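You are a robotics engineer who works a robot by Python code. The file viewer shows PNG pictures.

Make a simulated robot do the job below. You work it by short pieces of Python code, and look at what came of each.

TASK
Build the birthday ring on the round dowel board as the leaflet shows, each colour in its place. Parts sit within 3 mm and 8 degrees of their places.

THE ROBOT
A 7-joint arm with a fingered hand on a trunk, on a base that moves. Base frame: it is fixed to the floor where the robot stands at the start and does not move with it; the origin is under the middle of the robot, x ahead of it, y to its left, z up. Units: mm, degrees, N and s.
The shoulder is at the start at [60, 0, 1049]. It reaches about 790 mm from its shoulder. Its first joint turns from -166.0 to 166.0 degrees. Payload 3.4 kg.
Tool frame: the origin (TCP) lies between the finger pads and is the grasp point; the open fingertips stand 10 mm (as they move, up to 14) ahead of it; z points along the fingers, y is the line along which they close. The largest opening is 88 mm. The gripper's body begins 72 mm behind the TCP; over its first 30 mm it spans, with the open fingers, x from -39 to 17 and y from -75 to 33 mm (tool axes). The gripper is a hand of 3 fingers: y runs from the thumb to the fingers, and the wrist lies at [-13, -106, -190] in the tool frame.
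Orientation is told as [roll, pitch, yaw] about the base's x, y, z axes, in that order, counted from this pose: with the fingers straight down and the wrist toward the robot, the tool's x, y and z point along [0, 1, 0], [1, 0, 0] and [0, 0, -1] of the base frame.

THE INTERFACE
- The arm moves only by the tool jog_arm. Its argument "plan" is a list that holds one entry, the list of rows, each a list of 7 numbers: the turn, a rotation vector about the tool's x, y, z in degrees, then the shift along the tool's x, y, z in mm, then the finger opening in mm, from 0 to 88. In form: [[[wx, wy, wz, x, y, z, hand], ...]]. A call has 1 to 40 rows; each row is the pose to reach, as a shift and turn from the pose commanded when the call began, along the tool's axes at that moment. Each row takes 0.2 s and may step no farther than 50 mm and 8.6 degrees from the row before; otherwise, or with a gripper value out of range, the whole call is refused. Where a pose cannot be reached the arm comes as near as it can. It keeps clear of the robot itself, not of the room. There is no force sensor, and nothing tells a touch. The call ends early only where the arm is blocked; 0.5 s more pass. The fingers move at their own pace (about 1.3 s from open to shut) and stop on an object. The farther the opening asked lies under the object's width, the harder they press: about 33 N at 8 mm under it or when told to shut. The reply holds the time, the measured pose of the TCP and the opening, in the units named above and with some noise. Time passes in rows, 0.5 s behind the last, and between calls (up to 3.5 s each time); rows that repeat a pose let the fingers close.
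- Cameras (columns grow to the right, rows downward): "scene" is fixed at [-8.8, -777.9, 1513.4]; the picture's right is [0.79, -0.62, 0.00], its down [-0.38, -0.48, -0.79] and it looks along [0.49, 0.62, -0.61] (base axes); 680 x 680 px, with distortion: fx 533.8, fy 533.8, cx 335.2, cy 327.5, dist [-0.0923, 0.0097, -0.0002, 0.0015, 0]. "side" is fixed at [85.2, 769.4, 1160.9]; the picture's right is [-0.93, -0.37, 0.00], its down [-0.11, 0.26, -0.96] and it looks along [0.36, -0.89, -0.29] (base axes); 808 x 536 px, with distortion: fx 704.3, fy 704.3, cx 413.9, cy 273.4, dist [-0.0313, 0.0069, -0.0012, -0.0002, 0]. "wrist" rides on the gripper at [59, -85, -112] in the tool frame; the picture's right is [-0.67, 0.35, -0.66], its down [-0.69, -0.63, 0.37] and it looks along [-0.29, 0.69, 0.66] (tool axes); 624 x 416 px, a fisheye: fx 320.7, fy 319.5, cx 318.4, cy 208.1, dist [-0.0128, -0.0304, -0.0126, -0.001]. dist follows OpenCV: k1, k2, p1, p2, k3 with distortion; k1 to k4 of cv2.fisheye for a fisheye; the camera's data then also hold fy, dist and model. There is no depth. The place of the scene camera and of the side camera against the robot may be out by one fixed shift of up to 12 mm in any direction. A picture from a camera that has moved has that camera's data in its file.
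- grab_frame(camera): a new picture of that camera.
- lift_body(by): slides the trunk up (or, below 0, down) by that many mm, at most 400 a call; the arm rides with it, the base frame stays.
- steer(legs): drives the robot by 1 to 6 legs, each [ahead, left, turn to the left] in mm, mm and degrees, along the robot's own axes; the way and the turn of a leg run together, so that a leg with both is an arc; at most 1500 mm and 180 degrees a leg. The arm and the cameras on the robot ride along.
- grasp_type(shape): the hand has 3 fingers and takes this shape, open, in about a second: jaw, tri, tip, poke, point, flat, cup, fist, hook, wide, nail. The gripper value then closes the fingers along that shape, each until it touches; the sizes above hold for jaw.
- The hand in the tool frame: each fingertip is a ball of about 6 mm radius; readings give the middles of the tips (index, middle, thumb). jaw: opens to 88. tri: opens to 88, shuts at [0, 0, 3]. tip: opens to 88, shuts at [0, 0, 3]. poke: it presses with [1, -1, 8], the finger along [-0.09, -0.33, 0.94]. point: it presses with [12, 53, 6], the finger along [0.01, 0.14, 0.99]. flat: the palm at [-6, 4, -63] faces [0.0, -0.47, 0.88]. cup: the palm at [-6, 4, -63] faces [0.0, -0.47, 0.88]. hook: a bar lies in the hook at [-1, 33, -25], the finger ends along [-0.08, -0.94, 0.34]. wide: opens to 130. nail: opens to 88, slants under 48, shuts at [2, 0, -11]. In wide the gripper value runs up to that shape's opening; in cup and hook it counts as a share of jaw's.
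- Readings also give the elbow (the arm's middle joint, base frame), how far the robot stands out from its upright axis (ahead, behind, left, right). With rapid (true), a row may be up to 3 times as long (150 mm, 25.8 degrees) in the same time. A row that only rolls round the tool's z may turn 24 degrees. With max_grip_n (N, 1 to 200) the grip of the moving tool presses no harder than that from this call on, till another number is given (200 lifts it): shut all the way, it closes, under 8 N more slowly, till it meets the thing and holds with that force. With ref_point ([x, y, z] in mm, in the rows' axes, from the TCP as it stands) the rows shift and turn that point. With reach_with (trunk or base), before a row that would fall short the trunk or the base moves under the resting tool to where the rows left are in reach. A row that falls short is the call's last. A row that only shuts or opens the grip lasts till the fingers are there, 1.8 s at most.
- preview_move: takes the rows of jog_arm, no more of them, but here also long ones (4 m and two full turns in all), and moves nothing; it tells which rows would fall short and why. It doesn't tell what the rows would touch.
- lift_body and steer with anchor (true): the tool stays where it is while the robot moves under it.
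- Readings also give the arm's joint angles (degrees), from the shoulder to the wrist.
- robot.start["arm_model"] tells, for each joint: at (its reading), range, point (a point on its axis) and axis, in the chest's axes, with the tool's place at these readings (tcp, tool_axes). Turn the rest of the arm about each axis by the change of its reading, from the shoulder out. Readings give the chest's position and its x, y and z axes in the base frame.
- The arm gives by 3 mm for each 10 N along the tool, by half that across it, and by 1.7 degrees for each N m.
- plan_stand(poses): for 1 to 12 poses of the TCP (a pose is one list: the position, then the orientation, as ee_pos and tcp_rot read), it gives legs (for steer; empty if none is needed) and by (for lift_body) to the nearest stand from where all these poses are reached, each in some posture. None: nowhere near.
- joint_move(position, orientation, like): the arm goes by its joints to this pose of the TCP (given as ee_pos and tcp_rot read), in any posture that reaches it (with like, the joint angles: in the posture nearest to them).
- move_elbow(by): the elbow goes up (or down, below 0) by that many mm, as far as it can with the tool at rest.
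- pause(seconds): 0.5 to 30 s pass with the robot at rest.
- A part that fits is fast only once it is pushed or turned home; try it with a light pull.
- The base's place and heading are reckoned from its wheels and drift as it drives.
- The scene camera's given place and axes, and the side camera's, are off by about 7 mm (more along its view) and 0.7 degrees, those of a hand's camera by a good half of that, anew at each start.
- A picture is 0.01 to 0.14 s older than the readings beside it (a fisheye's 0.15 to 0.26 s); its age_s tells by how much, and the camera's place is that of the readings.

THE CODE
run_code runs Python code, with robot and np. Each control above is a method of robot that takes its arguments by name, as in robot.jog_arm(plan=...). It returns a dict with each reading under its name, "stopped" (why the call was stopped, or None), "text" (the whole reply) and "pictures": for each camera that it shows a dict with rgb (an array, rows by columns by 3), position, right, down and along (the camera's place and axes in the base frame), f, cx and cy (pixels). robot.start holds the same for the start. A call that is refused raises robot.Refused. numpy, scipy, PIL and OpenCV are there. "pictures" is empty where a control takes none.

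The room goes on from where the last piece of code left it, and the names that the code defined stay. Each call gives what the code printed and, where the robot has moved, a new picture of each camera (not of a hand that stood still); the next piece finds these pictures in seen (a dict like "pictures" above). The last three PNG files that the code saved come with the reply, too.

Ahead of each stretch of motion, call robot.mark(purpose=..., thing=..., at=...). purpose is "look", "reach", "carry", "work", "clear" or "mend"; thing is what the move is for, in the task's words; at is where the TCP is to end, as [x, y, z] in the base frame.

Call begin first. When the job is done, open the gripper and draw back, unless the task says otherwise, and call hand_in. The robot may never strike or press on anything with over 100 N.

Request:
begin()

```text
The code runs in /workdir/runs/start0.
t: 0.0
ee_pos: [134.6, -341.0, 1112.6]
tcp_rot: [0.1, -0.1, 0.0]
opening: 87.5
shape: jaw
fingertips: [[5.0, 48.9, 2.2], [-8.6, 49.8, 3.2], [-0.2, -49.6, 1.3]]
joint angles: [-9.7, -29.7, -81.9, 95.7, 6.1, 77.6, -74.8]
elbow: [-56.1, -56.0, 1278.7]
trunk travel left (down, up): [-522.0, 68.0]
robot x, y, heading: [-0.4, -1.2, 0.1]
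stands out: [245.0, 245.0, 240.0, 397.0]
chest position: [-1.3, -0.2, 1046.7]
chest axes: [[1.0, 0.0, 0.0011], [0.0, 1.0, 0.0], [-0.0011, 0.0, 1.0]]
at 0 s; pictures: scene, wrist, side
```

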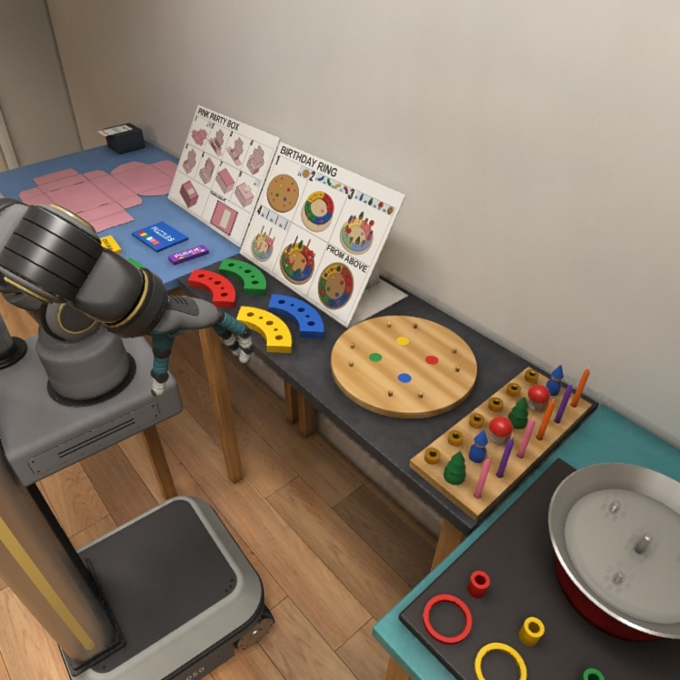

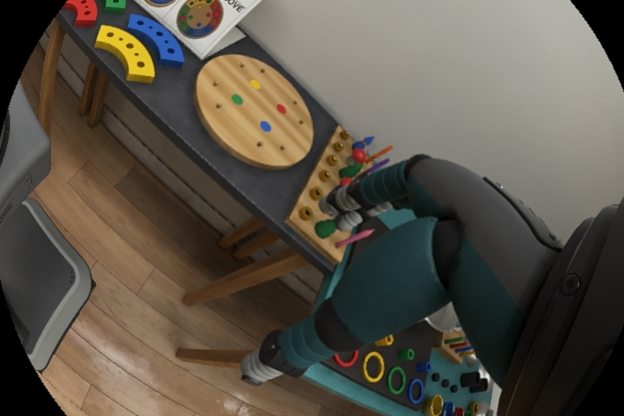

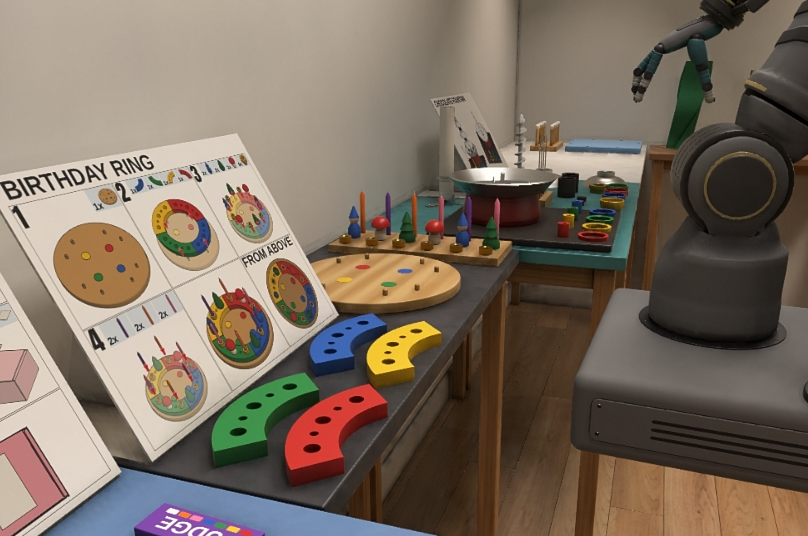

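```python
import cv2, pickle
from PIL import Image
print(robot.start.keys())
print(robot.start['text'])
print(robot.start['arm_model'])
P=robot.start['pictures']
for k,v in P.items():
    print(k,{a:(b if a!='rgb' else b.shape) for a,b in v.items()})
def crop(img,x0,y0,x1,y1,s,name):
    c=img[y0:y1,x0:x1]
    c=cv2.resize(c,None,fx=s,fy=s,interpolation=cv2.INTER_CUBIC)
    Image.fromarray(c).save(name)
crop(P['side']['rgb'],0,120,350,470,3,'a.png')
crop(P['scene']['rgb'],230,130,420,330,5,'b.png')
crop(P['scene']['rgb'],320,300,620,540,4,'c.png')
```

```text
dict_keys(['stopped', 'text', 't', 'ee_pos', 'tcp_rot', 'opening', 'shape', 'fingertips', 'joint angles', 'elbow', 'trunk travel left (down, up)', 'robot x, y, heading', 'stands out', 'chest position', 'chest axes', 'pictures', 'arm_model'])
t: 0.0
ee_pos: [134.6, -341.0, 1112.6]
tcp_rot: [0.1, -0.1, 0.0]
opening: 87.5
shape: jaw
fingertips: [[5.0, 48.9, 2.2], [-8.6, 49.8, 3.2], [-0.2, -49.6, 1.3]]
joint angles: [-9.7, -29.7, -81.9, 95.7, 6.1, 77.6, -74.8]
elbow: [-56.1, -56.0, 1278.7]
trunk travel left (down, up): [-522.0, 68.0]
robot x, y, heading: [-0.4, -1.2, 0.1]
stands out: [245.0, 245.0, 240.0, 397.0]
chest position: [-1.3, -0.2, 1046.7]
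chest axes: [[1.0, 0.0, 0.0011], [0.0, 1.0, 0.0], [-0.0011, 0.0, 1.0]]
{'at': [-9.7, -29.73, -81.95, 95.66, 6.1, 77.61, -74.76], 'range': [[-164.0, 164.0], [-84.0, 118.0], [-147.0, 147.0], [2.0, 147.0], [-164.0, 164.0], [-115.0, 115.0], [-172.0, 172.0]], 'point': [[61.0, 0.0, -153.2], [61.2, 0.0, 0.3], [23.1, -6.5, 68.2], [-56.0, -54.5, 228.9], [-38.5, -154.3, 257.1], [31.9, -353.4, 253.5], [74.0, -353.4, 197.6]], 'axis': [[-0.0011, 0.0, -1.0], [-0.1684, 0.9857, 0.0002], [-0.4878, -0.0835, 0.8689], [0.8245, 0.2829, 0.4901], [0.3334, -0.9426, -0.0168], [0.7712, 0.2624, 0.5799], [0.6011, -0.0007, -0.7991]], 'slides': [False, False, False, False, False, False, False], 'tcp': [137.6, -340.8, 63.6], 'tool_axes': [[0.0007, 1.0, -0.0003], [1.0, -0.0007, -0.0008], [-0.0008, -0.0003, -1.0]]}
scene {'position': array([  -8.8, -777.9, 1513.4]), 'right': array([ 0.7868, -0.6172,  0.    ]), 'down': array([-0.3774, -0.4811, -0.7912]), 'along': array([ 0.4884,  0.6225, -0.6115]), 'f': 533.8, 'cx': 335.2, 'cy': 327.5, 'fy': 533.8, 'dist': array([-0.0923,  0.0097, -0.0002,  0.0015,  0.    ]), 'model': 'radial', 'age_s': 0.035, 'rgb': (680, 680, 3)}
wrist {'position': array([  49.9, -281.3, 1223.5]), 'right': array([ 0.3468, -0.6711,  0.6553]), 'down': array([-0.63  , -0.6842, -0.3673]), 'along': array([ 0.6948, -0.2855, -0.6602]), 'f': 320.7, 'cx': 318.4, 'cy': 208.1, 'fy': 319.5, 'dist': array([-0.0128, -0.0304, -0.0126, -0.001 ]), 'model': 'fisheye', 'age_s': 0.246, 'rgb': (416, 624, 3)}
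side {'position': array([  85.2,  769.4, 1160.9]), 'right': array([-0.9278, -0.373 ,  0.    ]), 'down': array([-0.1065,  0.2649, -0.9584]), 'along': array([ 0.3575, -0.8892, -0.2855]), 'f': 704.3, 'cx': 413.9, 'cy': 273.4, 'fy': 704.3, 'dist': array([-0.0313,  0.0069, -0.0012, -0.0002,  0.    ]), 'model': 'radial', 'age_s': 0.021, 'rgb': (536, 808, 3)}
at 0 s; pictures: a.png, b.png, c.png
```

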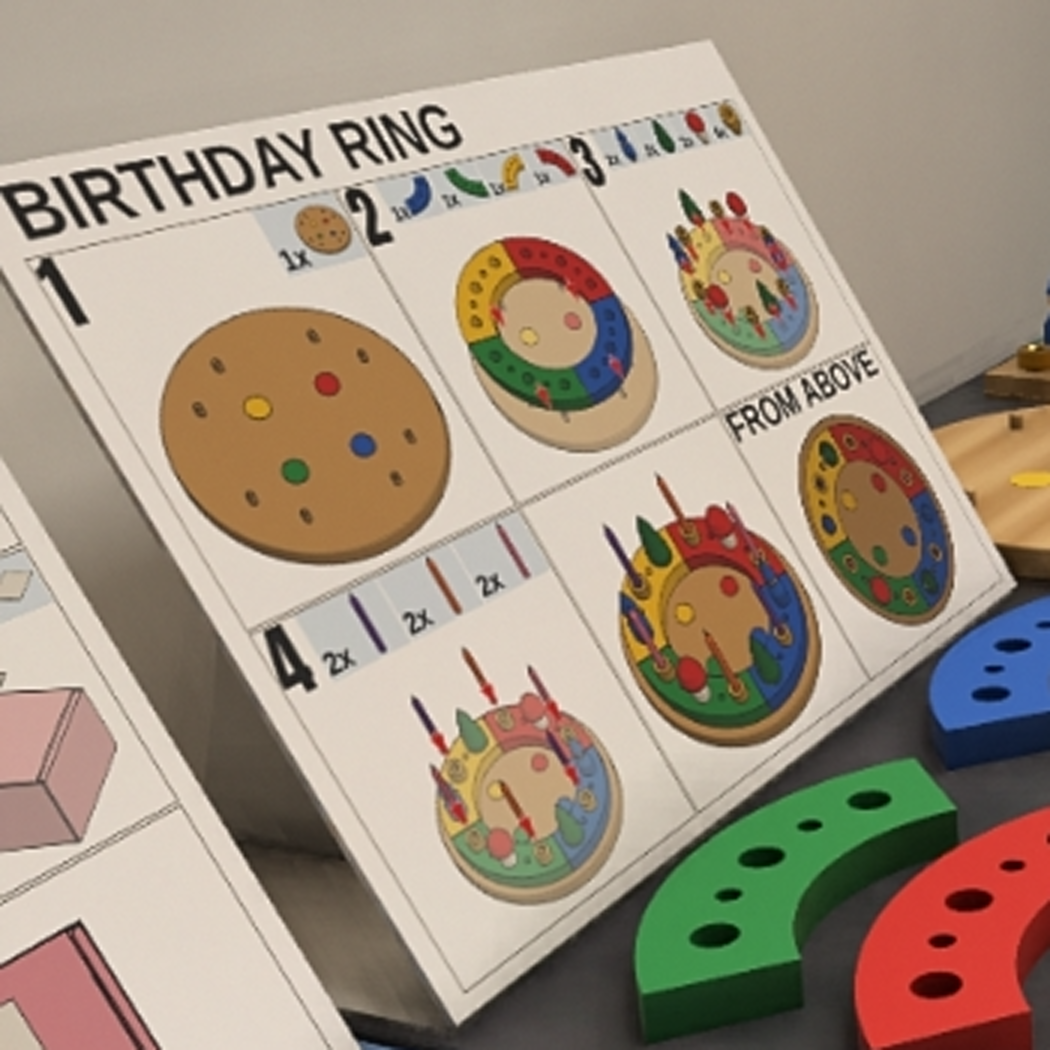

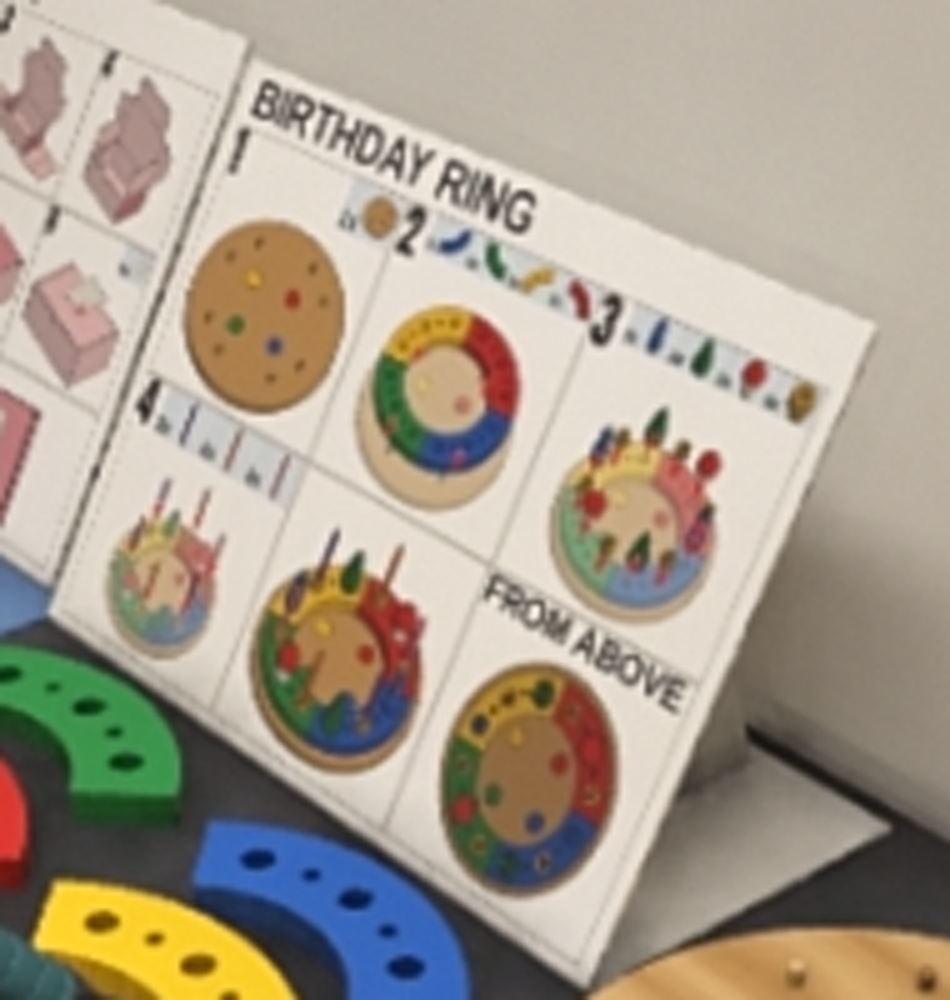

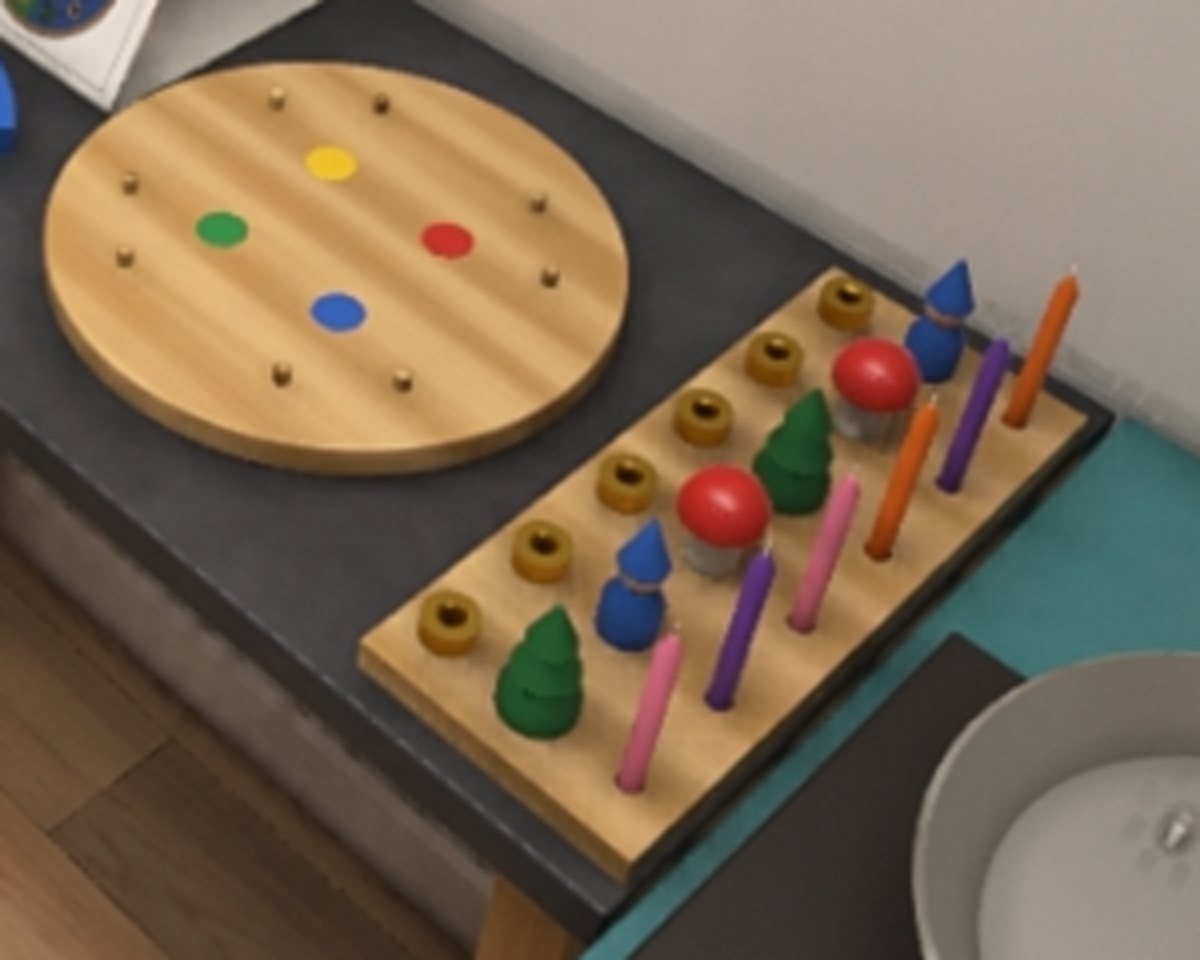

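```python
from scipy.spatial.transform import Rotation as Rot
from scipy.optimize import least_squares
def avg(cam,n=8):
    ps=[robot.grab_frame(camera=cam) for i in range(n)]
    p=dict(ps[-1]['pictures'][cam])
    p['rgb']=np.mean([q['pictures'][cam]['rgb'].astype(np.float32) for q in ps],0)
    for k in ['position','right','down','along']:
        p[k]=np.mean([q['pictures'][cam][k] for q in ps],0)
    p['ee']=np.mean([q['ee_pos'] for q in ps],0) if 'ee_pos' in ps[0] else None
    p['rot']=np.mean([q['tcp_rot'] for q in ps],0) if 'tcp_rot' in ps[0] else None
    p['all']=ps
    return p
r=robot.grab_frame(camera='side'); print(r['text'], r.keys())
S0=avg('scene',12); D0=avg('side',12); W0=avg('wrist',12)
def u8(a): return np.clip(a,0,255).astype(np.uint8)
def crop(img,x0,y0,x1,y1,s,name):
    c=img[y0:y1,x0:x1]
    c=cv2.resize(c,None,fx=s,fy=s,interpolation=cv2.INTER_CUBIC)
    Image.fromarray(u8(c)).save(name)
crop(D0['rgb'],190,220,345,385,7,'a.png')
crop(D0['rgb'],120,280,240,440,7,'b.png')
crop(S0['rgb'],270,195,390,320,9,'c.png')
print([ (q['ee_pos'],q['tcp_rot'],q['t']) for q in W0['all']])
print([ q['pictures']['wrist']['position'] for q in W0['all']])
```

```text
taken dict_keys(['stopped', 'text', 'taken', 'pictures'])
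Traceback (most recent call last):
  File "code2", line 24, in <module>
    print([ (q['ee_pos'],q['tcp_rot'],q['t']) for q in W0['all']])
             ~^^^^^^^^^^
KeyError: 'ee_pos'
at 0 s; pictures: a.png, b.png, c.png
```

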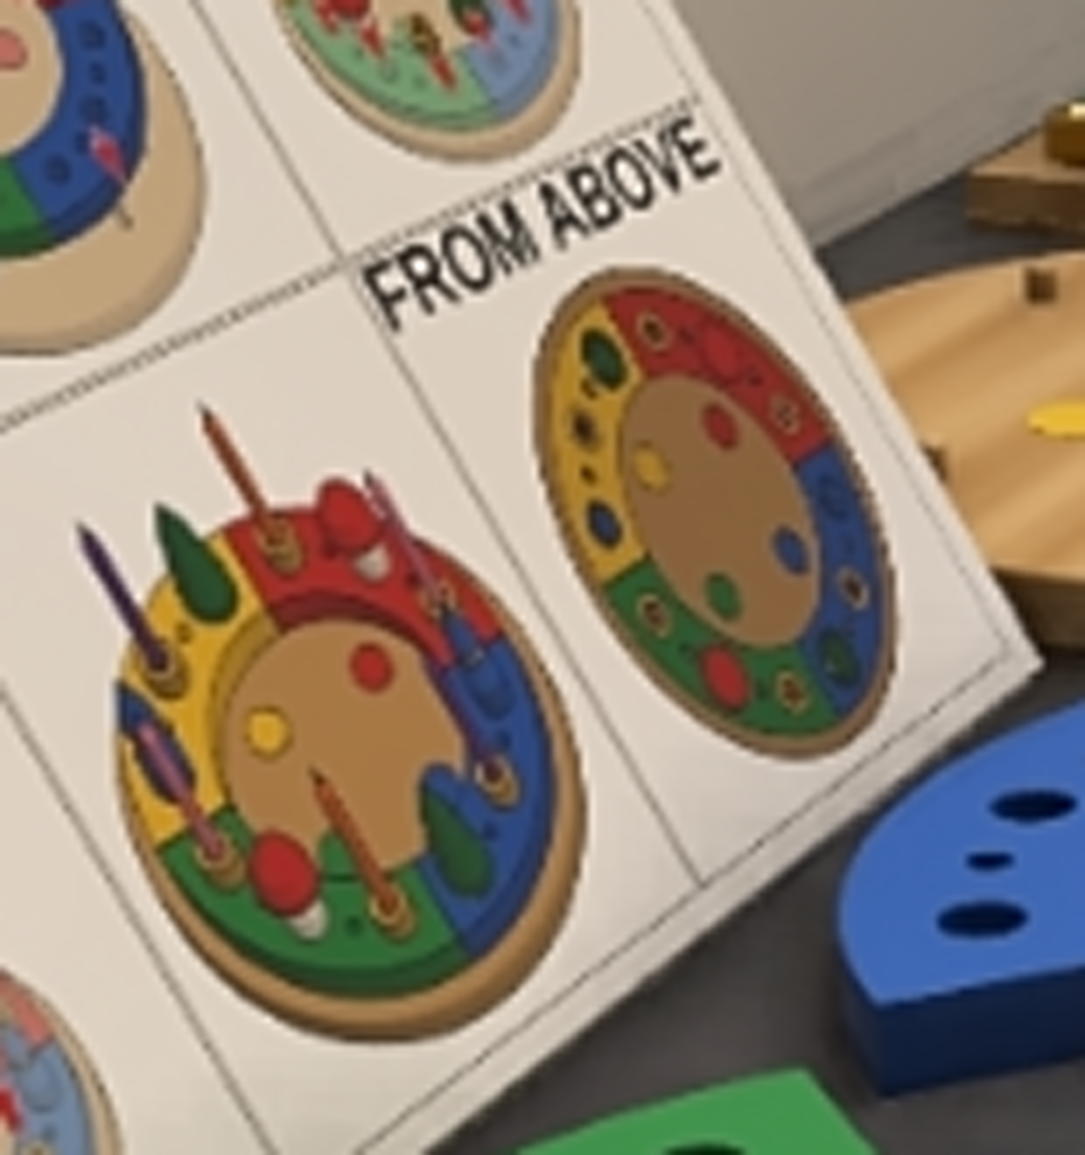

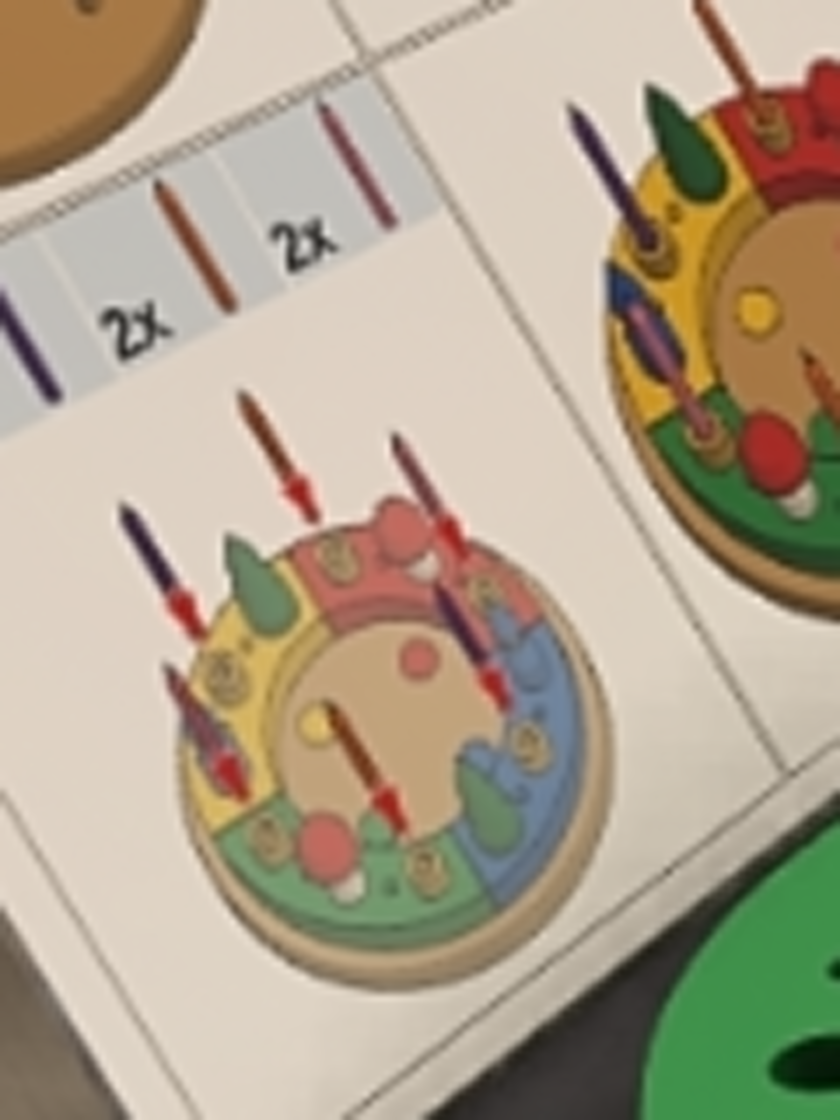

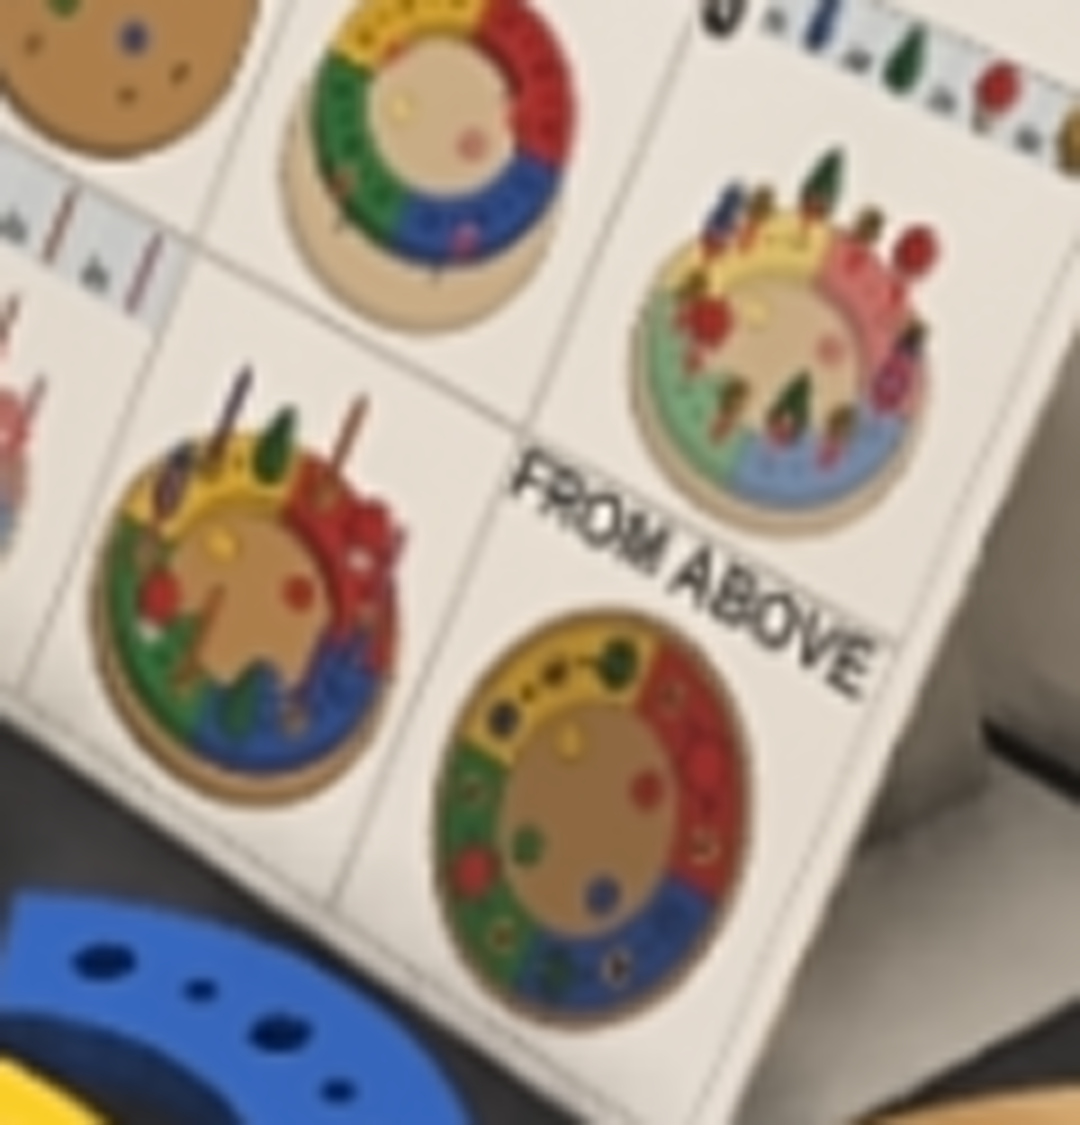

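```python
def camR(p): 
    R=np.array([p['right'],p['down'],p['along']],float)
    u,_,vt=np.linalg.svd(R); return u@vt
def proj(p,X):
    X=np.atleast_2d(np.array(X,float))
    c=(X-p['position'])@camR(p).T
    d=p['dist']
    if p['model']=='fisheye':
        r=np.hypot(c[:,0],c[:,1]); th=np.arctan2(r,c[:,2])
        td=th*(1+d[0]*th**2+d[1]*th**4+d[2]*th**6+d[3]*th**8)
        x=c[:,0]/np.maximum(r,1e-9)*td; y=c[:,1]/np.maximum(r,1e-9)*td
    else:
        a=c[:,0]/c[:,2]; b=c[:,1]/c[:,2]; r2=a*a+b*b
        k=1+d[0]*r2+d[1]*r2**2+d[4]*r2**3
        x=a*k+2*d[2]*a*b+d[3]*(r2+2*a*a); y=b*k+d[2]*(r2+2*b*b)+2*d[3]*a*b
    return np.stack([p['f']*x+p['cx'],p['fy']*y+p['cy']],1)
def ray(p,uv):
    uv=np.atleast_2d(np.array(uv,float))
    K=np.array([[p['f'],0,p['cx']],[0,p['fy'],p['cy']],[0,0,1]])
    if p['model']=='fisheye':
        x=(uv[:,0]-p['cx'])/p['f']; y=(uv[:,1]-p['cy'])/p['fy']; td=np.hypot(x,y); th=td.copy(); d=p['dist']
        for i in range(30):
            f=th*(1+d[0]*th**2+d[1]*th**4+d[2]*th**6+d[3]*th**8)-td
            g=1+3*d[0]*th**2+5*d[1]*th**4+7*d[2]*th**6+9*d[3]*th**8
            th=th-f/g
        s=np.sin(th)/np.maximum(td,1e-9)
        c=np.stack([x*s,y*s,np.cos(th)],1)
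    else:
        n=cv2.undistortPoints(uv.reshape(-1,1,2),K,np.array(p['dist'])).reshape(-1,2)
        c=np.c_[n,np.ones(len(n))]; c/=np.linalg.norm(c,axis=1)[:,None]
    return c@camR(p)
def onz(p,uv,z):
    d=ray(p,uv); t=(z-p['position'][2])/d[:,2]
    return p['position']+d*t[:,None]
def tri(obs):
    A=np.zeros((3,3)); b=np.zeros(3); L=[]
    for p,uv in obs:
        d=ray(p,uv)[0]; M=np.eye(3)-np.outer(d,d); A+=M; b+=M@p['position']; L.append((M,p['position']))
    X=np.linalg.solve(A,b)
    return X,[round(float(np.linalg.norm(M@(X-o))),1) for M,o in L]
def gcrop(img,x0,y0,x1,y1,s,name,step=10,pts=None,gain=1.0):
    c=cv2.resize(img[y0:y1,x0:x1].astype(np.float32),None,fx=s,fy=s,interpolation=cv2.INTER_CUBIC)
    c=np.ascontiguousarray(u8(c*gain))
    if step:
      for x in range((x0+step-1)//step*step,x1,step):
        X=int((x-x0+.5)*s); cv2.line(c,(X,0),(X,8),(255,255,255),1); cv2.putText(c,str(x),(X-12,20),0,0.35,(255,255,255),1)
      for y in range((y0+step-1)//step*step,y1,step):
        Y=int((y-y0+.5)*s); cv2.line(c,(0,Y),(8,Y),(255,255,255),1); cv2.putText(c,str(y),(10,Y+4),0,0.35,(255,255,255),1)
    if pts is not None:
        for q in np.atleast_2d(pts):
            if np.all(np.isfinite(q)) and np.all(np.abs(q)<3000): cv2.circle(c,(int(round((q[0]-x0+.5)*s-.5)),int(round((q[1]-y0+.5)*s-.5))),1,(0,255,255),-1)
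    if name: Image.fromarray(c).save(name)
    return c
gcrop(D0['rgb'],300,180,530,320,5,'a.png')
gcrop(D0['rgb'],200,300,450,500,5,'b.png')
gcrop(S0['rgb'],180,245,340,365,7,'c.png')
print([ q['pictures']['wrist']['position'] for q in W0['all']])
print(W0['all'][0]['taken'])
```

```text
[array([  49.9, -281.3, 1223.5]), array([  49.9, -281.3, 1223.5]), array([  49.9, -281.3, 1223.5]), array([  49.9, -281.3, 1223.5]), array([  49.9, -281.3, 1223.5]), array([  49.9, -281.3, 1223.5]), array([  49.9, -281.3, 1223.5]), array([  49.9, -281.3, 1223.5]), array([  49.9, -281.3, 1223.5]), array([  49.9, -281.3, 1223.5]), array([  49.9, -281.3, 1223.5]), array([  49.9, -281.3, 1223.5])]
at 0 s; pictures: a.png, b.png, c.png
```

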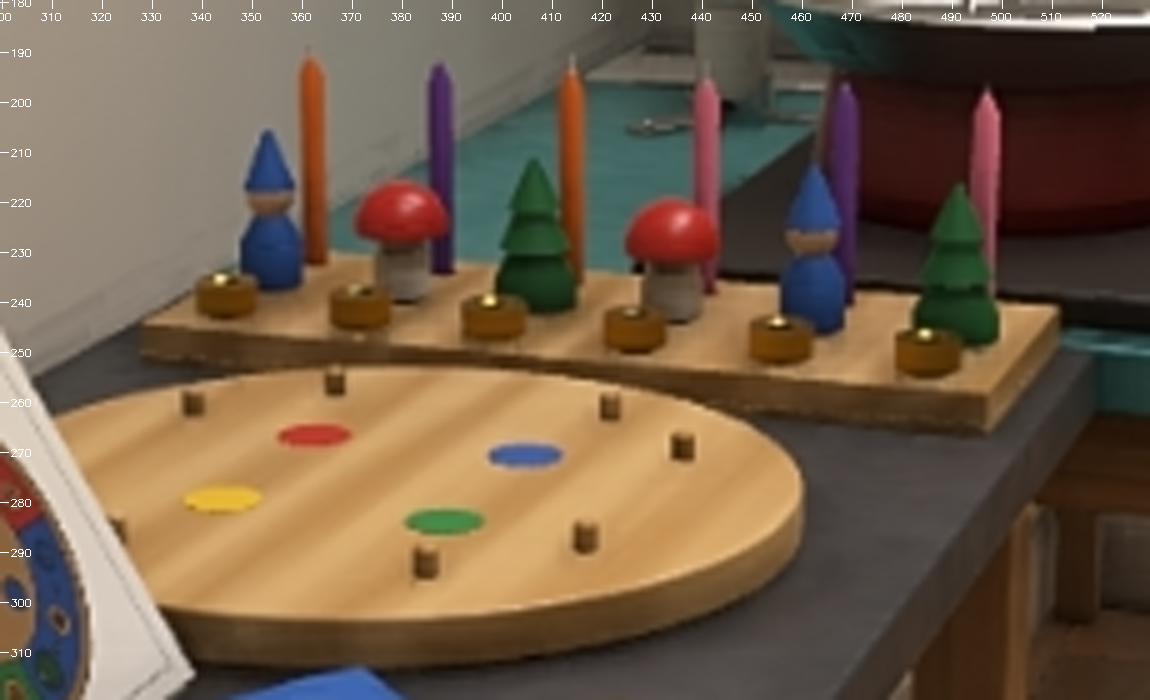

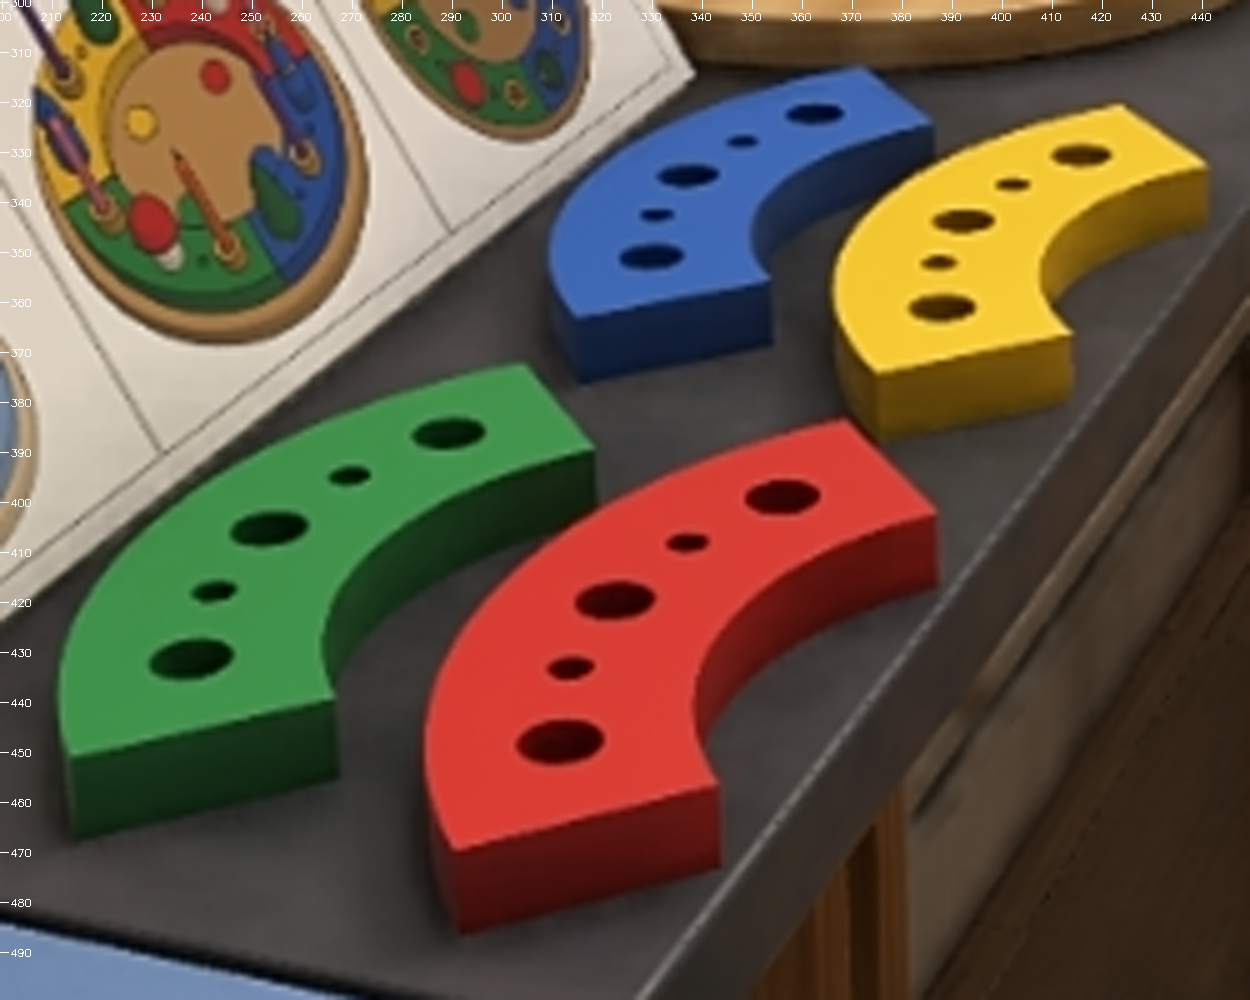

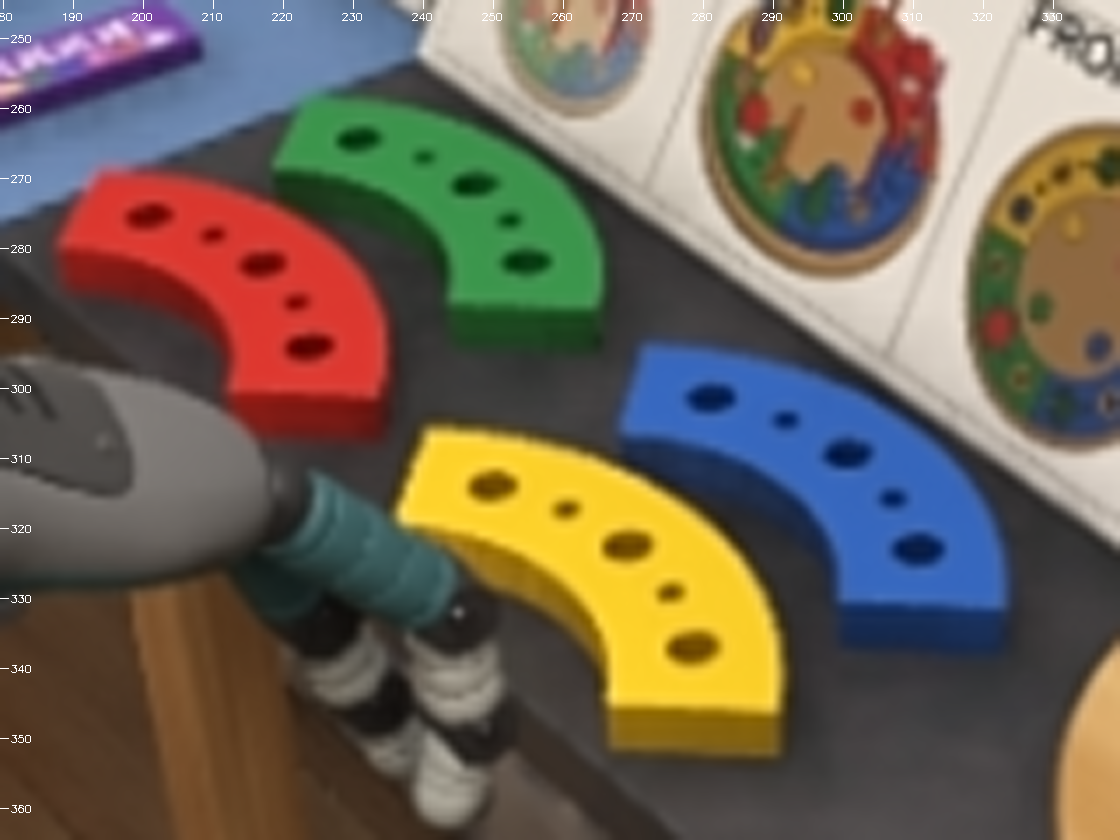

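```python
from scipy import ndimage as ndi
def blob(img,uv,R=7,up=6,frac=0.5,ret=False):
    # centroid of the region around uv that differs in colour from its surround
    u,v=uv; x0=int(round(u))-R; y0=int(round(v))-R
    c=cv2.getRectSubPix(img.astype(np.float32),(2*R+1,2*R+1),(float(x0+R),float(y0+R)))
    c=cv2.resize(c,None,fx=up,fy=up,interpolation=cv2.INTER_CUBIC)
    cx=int((u-x0+.5)*up); cy=int((v-y0+.5)*up)
    fg=c[cy-2:cy+3,cx-2:cx+3].reshape(-1,3).mean(0)
    bd=np.concatenate([c[0],c[-1],c[:,0],c[:,-1]]); bg=np.median(bd,0)
    d=fg-bg; t=(c-bg)@d/(d@d)
    lab,n=ndi.label(t>frac); l=lab[cy,cx]
    m=ndi.binary_fill_holes(lab==l)
    yy,xx=np.nonzero(m)
    o=np.array([(xx.mean()+.5)/up-.5+x0,(yy.mean()+.5)/up-.5+y0])
    if ret: return o,m.sum()/up**2,(m[0].any() or m[-1].any() or m[:,0].any() or m[:,-1].any())
    return o
def Z(x0,y0,s,pts): return [((x+.5)/s-.5+x0,(y+.5)/s-.5+y0) for x,y in pts]
# hole order: from +y end to -y end
side_h={'green':Z(200,300,5,[(191,659),(214,591),(269,528),(349,476),(448,433)]),
'red':Z(200,300,5,[(560,742),(570,667),(615,600),(687,542),(782,496)]),
'blue':Z(200,300,5,[(651,256),(657,214),(688,175),(742,141),(814,113)]),
'yellow':Z(200,300,5,[(942,307),(939,262),(963,220),(1012,184),(1081,155)])}
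scene_h={'green':Z(180,245,7,[(358,139),(424,157),(474,184),(510,219),(526,261)]),
'red':Z(180,245,7,[(149,215),(213,234),(262,263),(296,302),(309,346)]),
'blue':Z(180,245,7,[(710,398),(786,419),(847,453),(893,498),(918,549)]),
'yellow':Z(180,245,7,[(492,486),(566,509),(627,546),(670,592),(692,648)])}
OB={} # name -> {view:uv}
for c in side_h:
    for i in range(5):
        a=blob(D0['rgb'],side_h[c][i],R=10 if i%2==0 else 6); b=blob(S0['rgb'],scene_h[c][i],R=5 if i%2==0 else 3)
        OB[f'{c}{i}']={'side':a,'scene':b}
sd=dict(zip(['red','blue','yellow','green'],Z(300,180,5,[(314,435),(525,455),(222,499),(444,521)])))
sc=dict(zip(['red','blue','yellow','green'],Z(320,300,4,[(447,240),(338,312),(331,163),(221,229)])))
for c in sd: OB['dot'+c]={'side':blob(D0['rgb'],sd[c],R=11),'scene':blob(S0['rgb'],sc[c],R=10)}
for k,v in OB.items():
    print(k,*[np.round(x,1) for x in tri([(D0,v['side']),(S0,v['scene'])])],np.round(v['side'],1),np.round(v['scene'],1))
gcrop(W0['rgb'],50,0,200,100,7,'a.png')
gcrop(W0['rgb'],180,40,400,270,5,'b.png')
gcrop(S0['rgb'],400,350,610,530,6,'c.png')
```

```text
green0 [478.4 270.3 827.8] [11.4 11.4] [237.8 431.4] [230.8 264.4]
green1 [490.7 245.2 827.6] [11.4 11.4] [242.4 417.8] [240.1 267. ]
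green2 [495.3 218.7 827.8] [11.1 11.1] [253.4 405.3] [247.2 270.9]
green3 [493.3 191.3 827.7] [11. 11.] [269.5 394.7] [252.3 276. ]
green4 [484.2 165.7 827.7] [10.9 10.9] [289.4 386.3] [254.7 281.9]
red0 [396.3 271.7 828.1] [11.3 11.3] [311.7 447.9] [200.8 275.4]
red1 [408.2 247.  828.1] [11.3 11.3] [313.7 433.2] [210.  278.1]
red2 [413.1 220.2 828. ] [11.1 11.1] [322.6 419.7] [217.1 282.3]
red3 [411.2 192.8 827.9] [10.9 10.9] [337.1 408.1] [221.9 287.7]
red4 [402.  167.3 827.8] [10.7 10.7] [356.1 399. ] [223.7 294.1]
blue0 [489.9  61.2 827.6] [10.2 10.2] [329.8 350.9] [281.2 301.4]
blue1 [501.8  36.4 827.6] [10.2 10.2] [330.8 342.6] [291.8 304.5]
blue2 [506.7   9.6 827.6] [10. 10.] [337.2 334.7] [300.6 309.4]
blue3 [504.5 -17.8 827.5] [9.8 9.8] [348.1 327.8] [307.1 315.8]
blue4 [495.3 -43.4 827.7] [9.7 9.7] [362.6 322.3] [310.7 323.1]
yellow0 [410.3  64.5 827.7] [10.2 10.2] [388.  361.2] [249.9 314. ]
yellow1 [422.   39.8 827.8] [10.1 10.1] [387.4 352.1] [260.5 317.3]
yellow2 [427.   12.8 827.7] [9.9 9.9] [392.3 343.8] [269.2 322.6]
yellow3 [424.9 -14.4 827.8] [9.8 9.8] [402.1 336.5] [275.3 329.2]
yellow4 [415.9 -40.1 827.6] [9.6 9.6] [415.9 330.6] [278.5 337.1]
dotred [ 610.2 -283.4  829.9] [8.1 8.1] [362.5 266.7] [431.4 359.7]
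dotblue [ 533.3 -287.   829.9] [8.2 8.2] [404.6 270.6] [404.1 377.6]
dotyellow [ 606.3 -206.1  829.9] [8.6 8.6] [344.2 279.3] [402.3 340.4]
dotgreen [ 529.3 -209.7  829.7] [8.7 8.7] [388.5 284. ] [375.  356.9]
at 0 s; pictures: a.png, b.png, c.png
```

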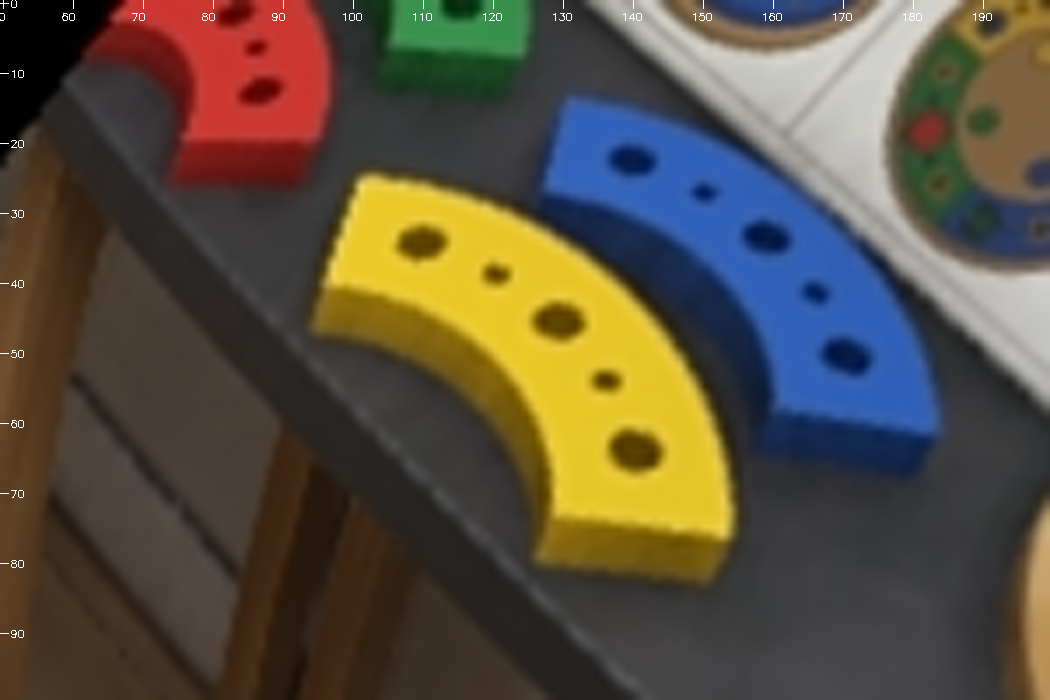

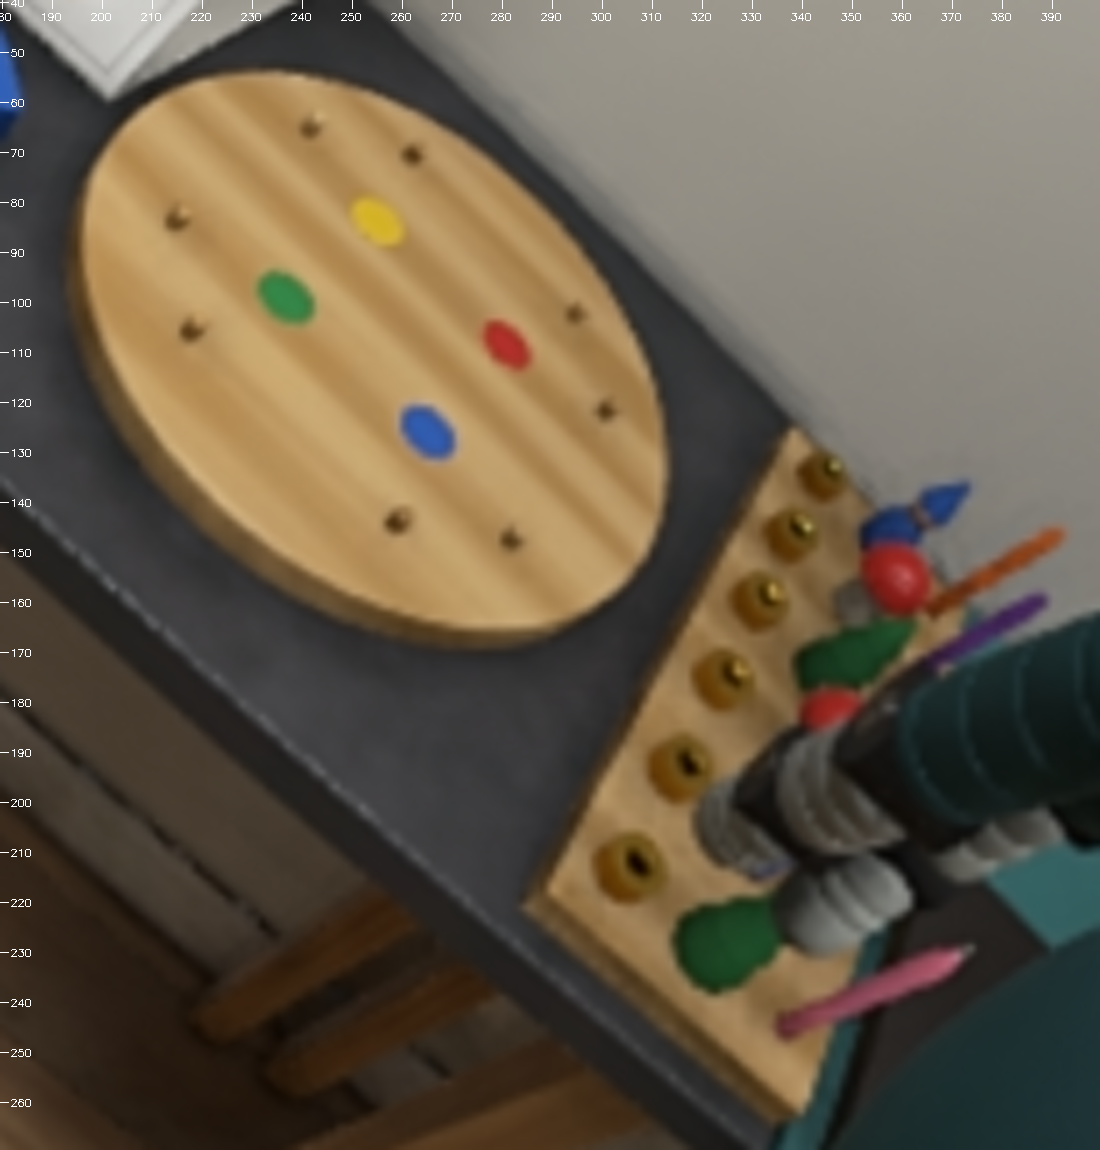

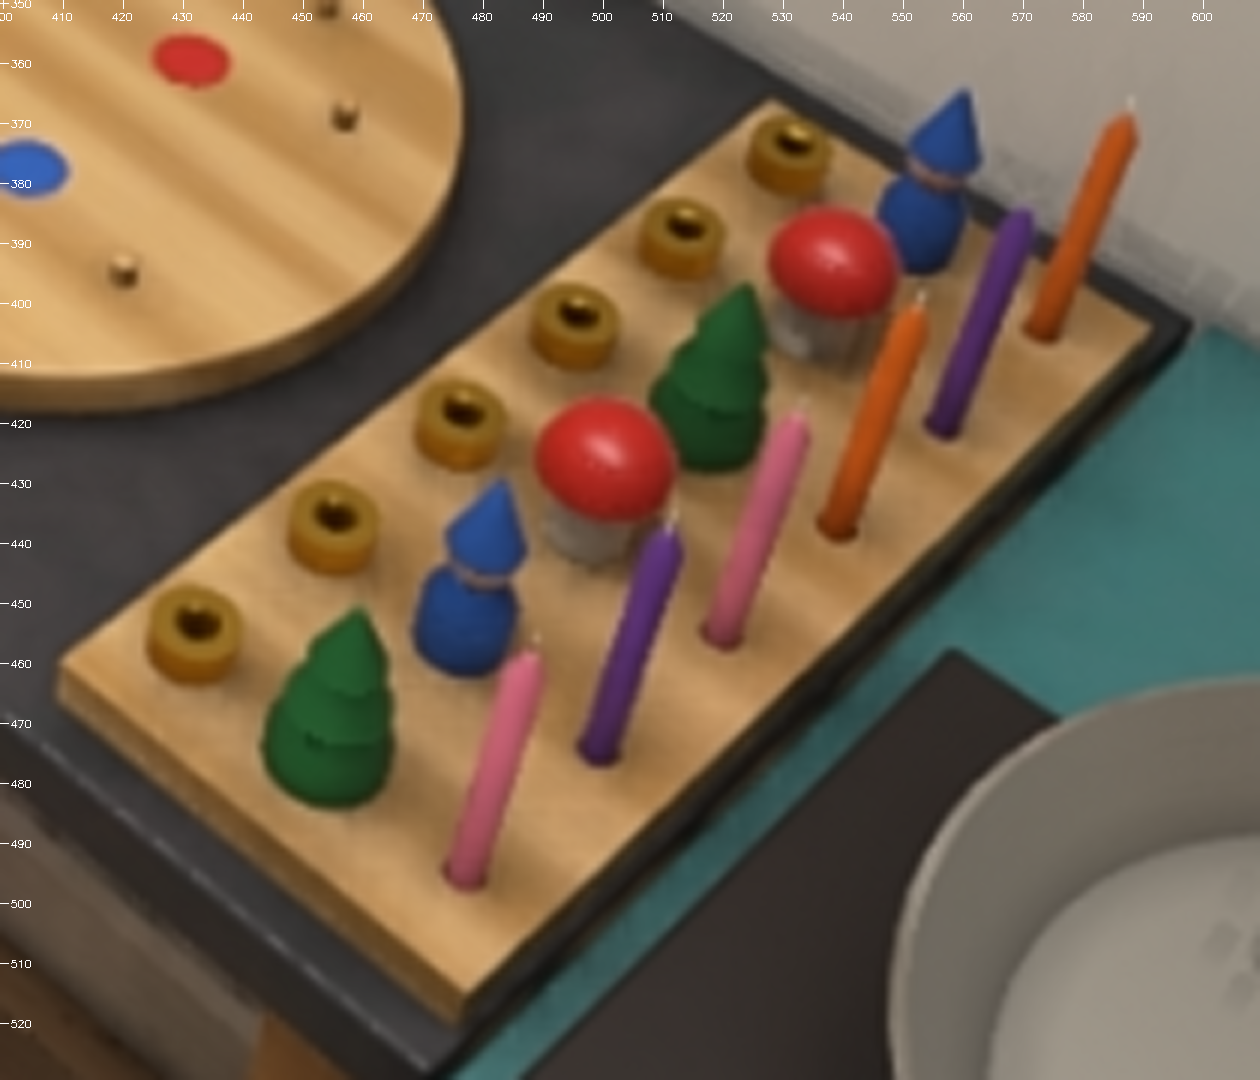

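```python
wh={'yellow':Z(50,0,7,[(421,242),(496,273),(558,320),(606,380),(636,451)]),
'blue':Z(50,0,7,[(631,159),(705,191),(766,237),(816,292),(846,356)])}
for c in wh:
    for i in range(5): OB[f'{c}{i}']['w0']=blob(W0['rgb'],wh[c][i],R=5 if i%2==0 else 3)
OB['red4']['w0']=blob(W0['rgb'],Z(50,0,7,[(260,90)])[0],R=4)
OB['red3']['w0']=blob(W0['rgb'],Z(50,0,7,[(256,47)])[0],R=3)
wd=dict(zip(['red','blue','yellow','green'],Z(180,40,5,[(506,345),(427,432),(377,221),(286,297)])))
for c in wd: OB['dot'+c]['w0']=blob(W0['rgb'],wd[c],R=9)
# other points (hand-picked)
def add(name,**k):
    OB.setdefault(name,{})
    for v,q in k.items(): OB[name][v]=np.array(q)
zs=lambda x,y:Z(400,350,6,[(x,y)])[0]; zd=lambda x,y:Z(300,180,5,[(x,y)])[0]; zw=lambda x,y:Z(180,40,5,[(x,y)])[0]
add('tip0',scene=zs(358,607),side=zd(961,182))
add('tip1',scene=zs(502,477),side=zd(814,163))
add('tip3',scene=zs(746,282),side=zd(534,155))
add('tip5',scene=zs(965,89),side=zd(268,127),w0=zw(970,483))
add('st00',scene=zs(60,664),side=zd(987,398),w0=zw(543,896))
add('st01',scene=zs(466,991),side=zd(1060,308),w0=zw(802,1112))
add('st10',scene=zs(771,98),side=zd(140,326),w0=zw(795,427))
add('st11',scene=zs(1153,326))
add('leafR',scene=Z(230,130,5,[(590,988)])[0],side=zd(194,674),w0=zw(107,101))
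for k,v in OB.items():
    if len(v)>1:
        V={'scene':S0,'side':D0,'w0':W0}
        if not k[-1].isdigit() or k[:2] in('ti','st'): print(k,*[np.round(x,1) for x in tri([(V[n],q) for n,q in v.items()])])
gcrop(D0['rgb'],620,20,740,120,8,'a.png',gain=1.5)
gcrop(S0['rgb'],130,290,270,410,8,'b.png',gain=1.3)
gcrop(W0['rgb'],220,150,440,400,4,'c.png',gain=1.3)
R0=np.array([[0,1,0],[1,0,0],[0,0,-1]],float).T
def Rtool(rpy): return Rot.from_euler('xyz',rpy,degrees=True).as_matrix()@R0
s=robot.start
tips=np.array(s['ee_pos'])+np.array(s['fingertips'])@Rtool(s['tcp_rot']).T
print(tips); 
for V_ in (S0,D0,W0): print(proj(V_,tips))
Rt=Rtool(s['tcp_rot']); print(Rt.T@(W0['position']-s['ee_pos']), camR(W0)@Rt)
```

```text
dotred [ 608.2 -276.4  826.7] [ 6.7 12.5  9.4]
dotblue [ 531.3 -280.4  826.9] [ 6.7 12.4  8.8]
dotyellow [ 603.7 -199.2  827.2] [ 6.8 13.1  9.3]
dotgreen [ 526.8 -203.3  827. ] [ 6.7 12.8  8.6]
tip0 [ 440.6 -494.   889.9] [7.1 7.1]
tip1 [ 497.8 -491.   893.9] [7.3 7.3]
tip3 [ 610.3 -485.4  889.4] [6.7 6.7]
tip5 [ 723.2 -472.7  889. ] [11.4  7.1 11.1]
st00 [ 409.1 -422.1  821.8] [11.4  6.2  8.3]
st01 [ 417.5 -555.9  822.9] [10.4  7.4  8.5]
st10 [ 746.5 -403.7  822.4] [12.6  7.3 10.4]
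leafR [553.9 -83.9 812.7] [14.9  6.8 10.1]
[[ 183.50375001 -335.99616789 1110.49407989]
 [ 184.40553539 -349.59440185 1109.4719173 ]
 [  85.00234508 -341.19773077 1111.21308661]]
[[230.34922237 356.51188987]
 [236.99291329 363.00531816]
 [152.43301024 395.41641358]]
[[631.99442734 100.08107906]
 [632.18480917 100.36247991]
 [703.40195308 100.96623166]]
[[334.14058242 198.94618008]
 [348.56733068 214.63320744]
 [264.93184926 359.08570272]]
[  59.8937237   -84.50631408 -110.94329516] [[-0.66994866  0.34795472 -0.65581728]
 [-0.68484678 -0.63069474  0.36497814]
 [-0.28662465  0.69365097  0.66082876]]
at 0 s; pictures: a.png, b.png, c.png
```

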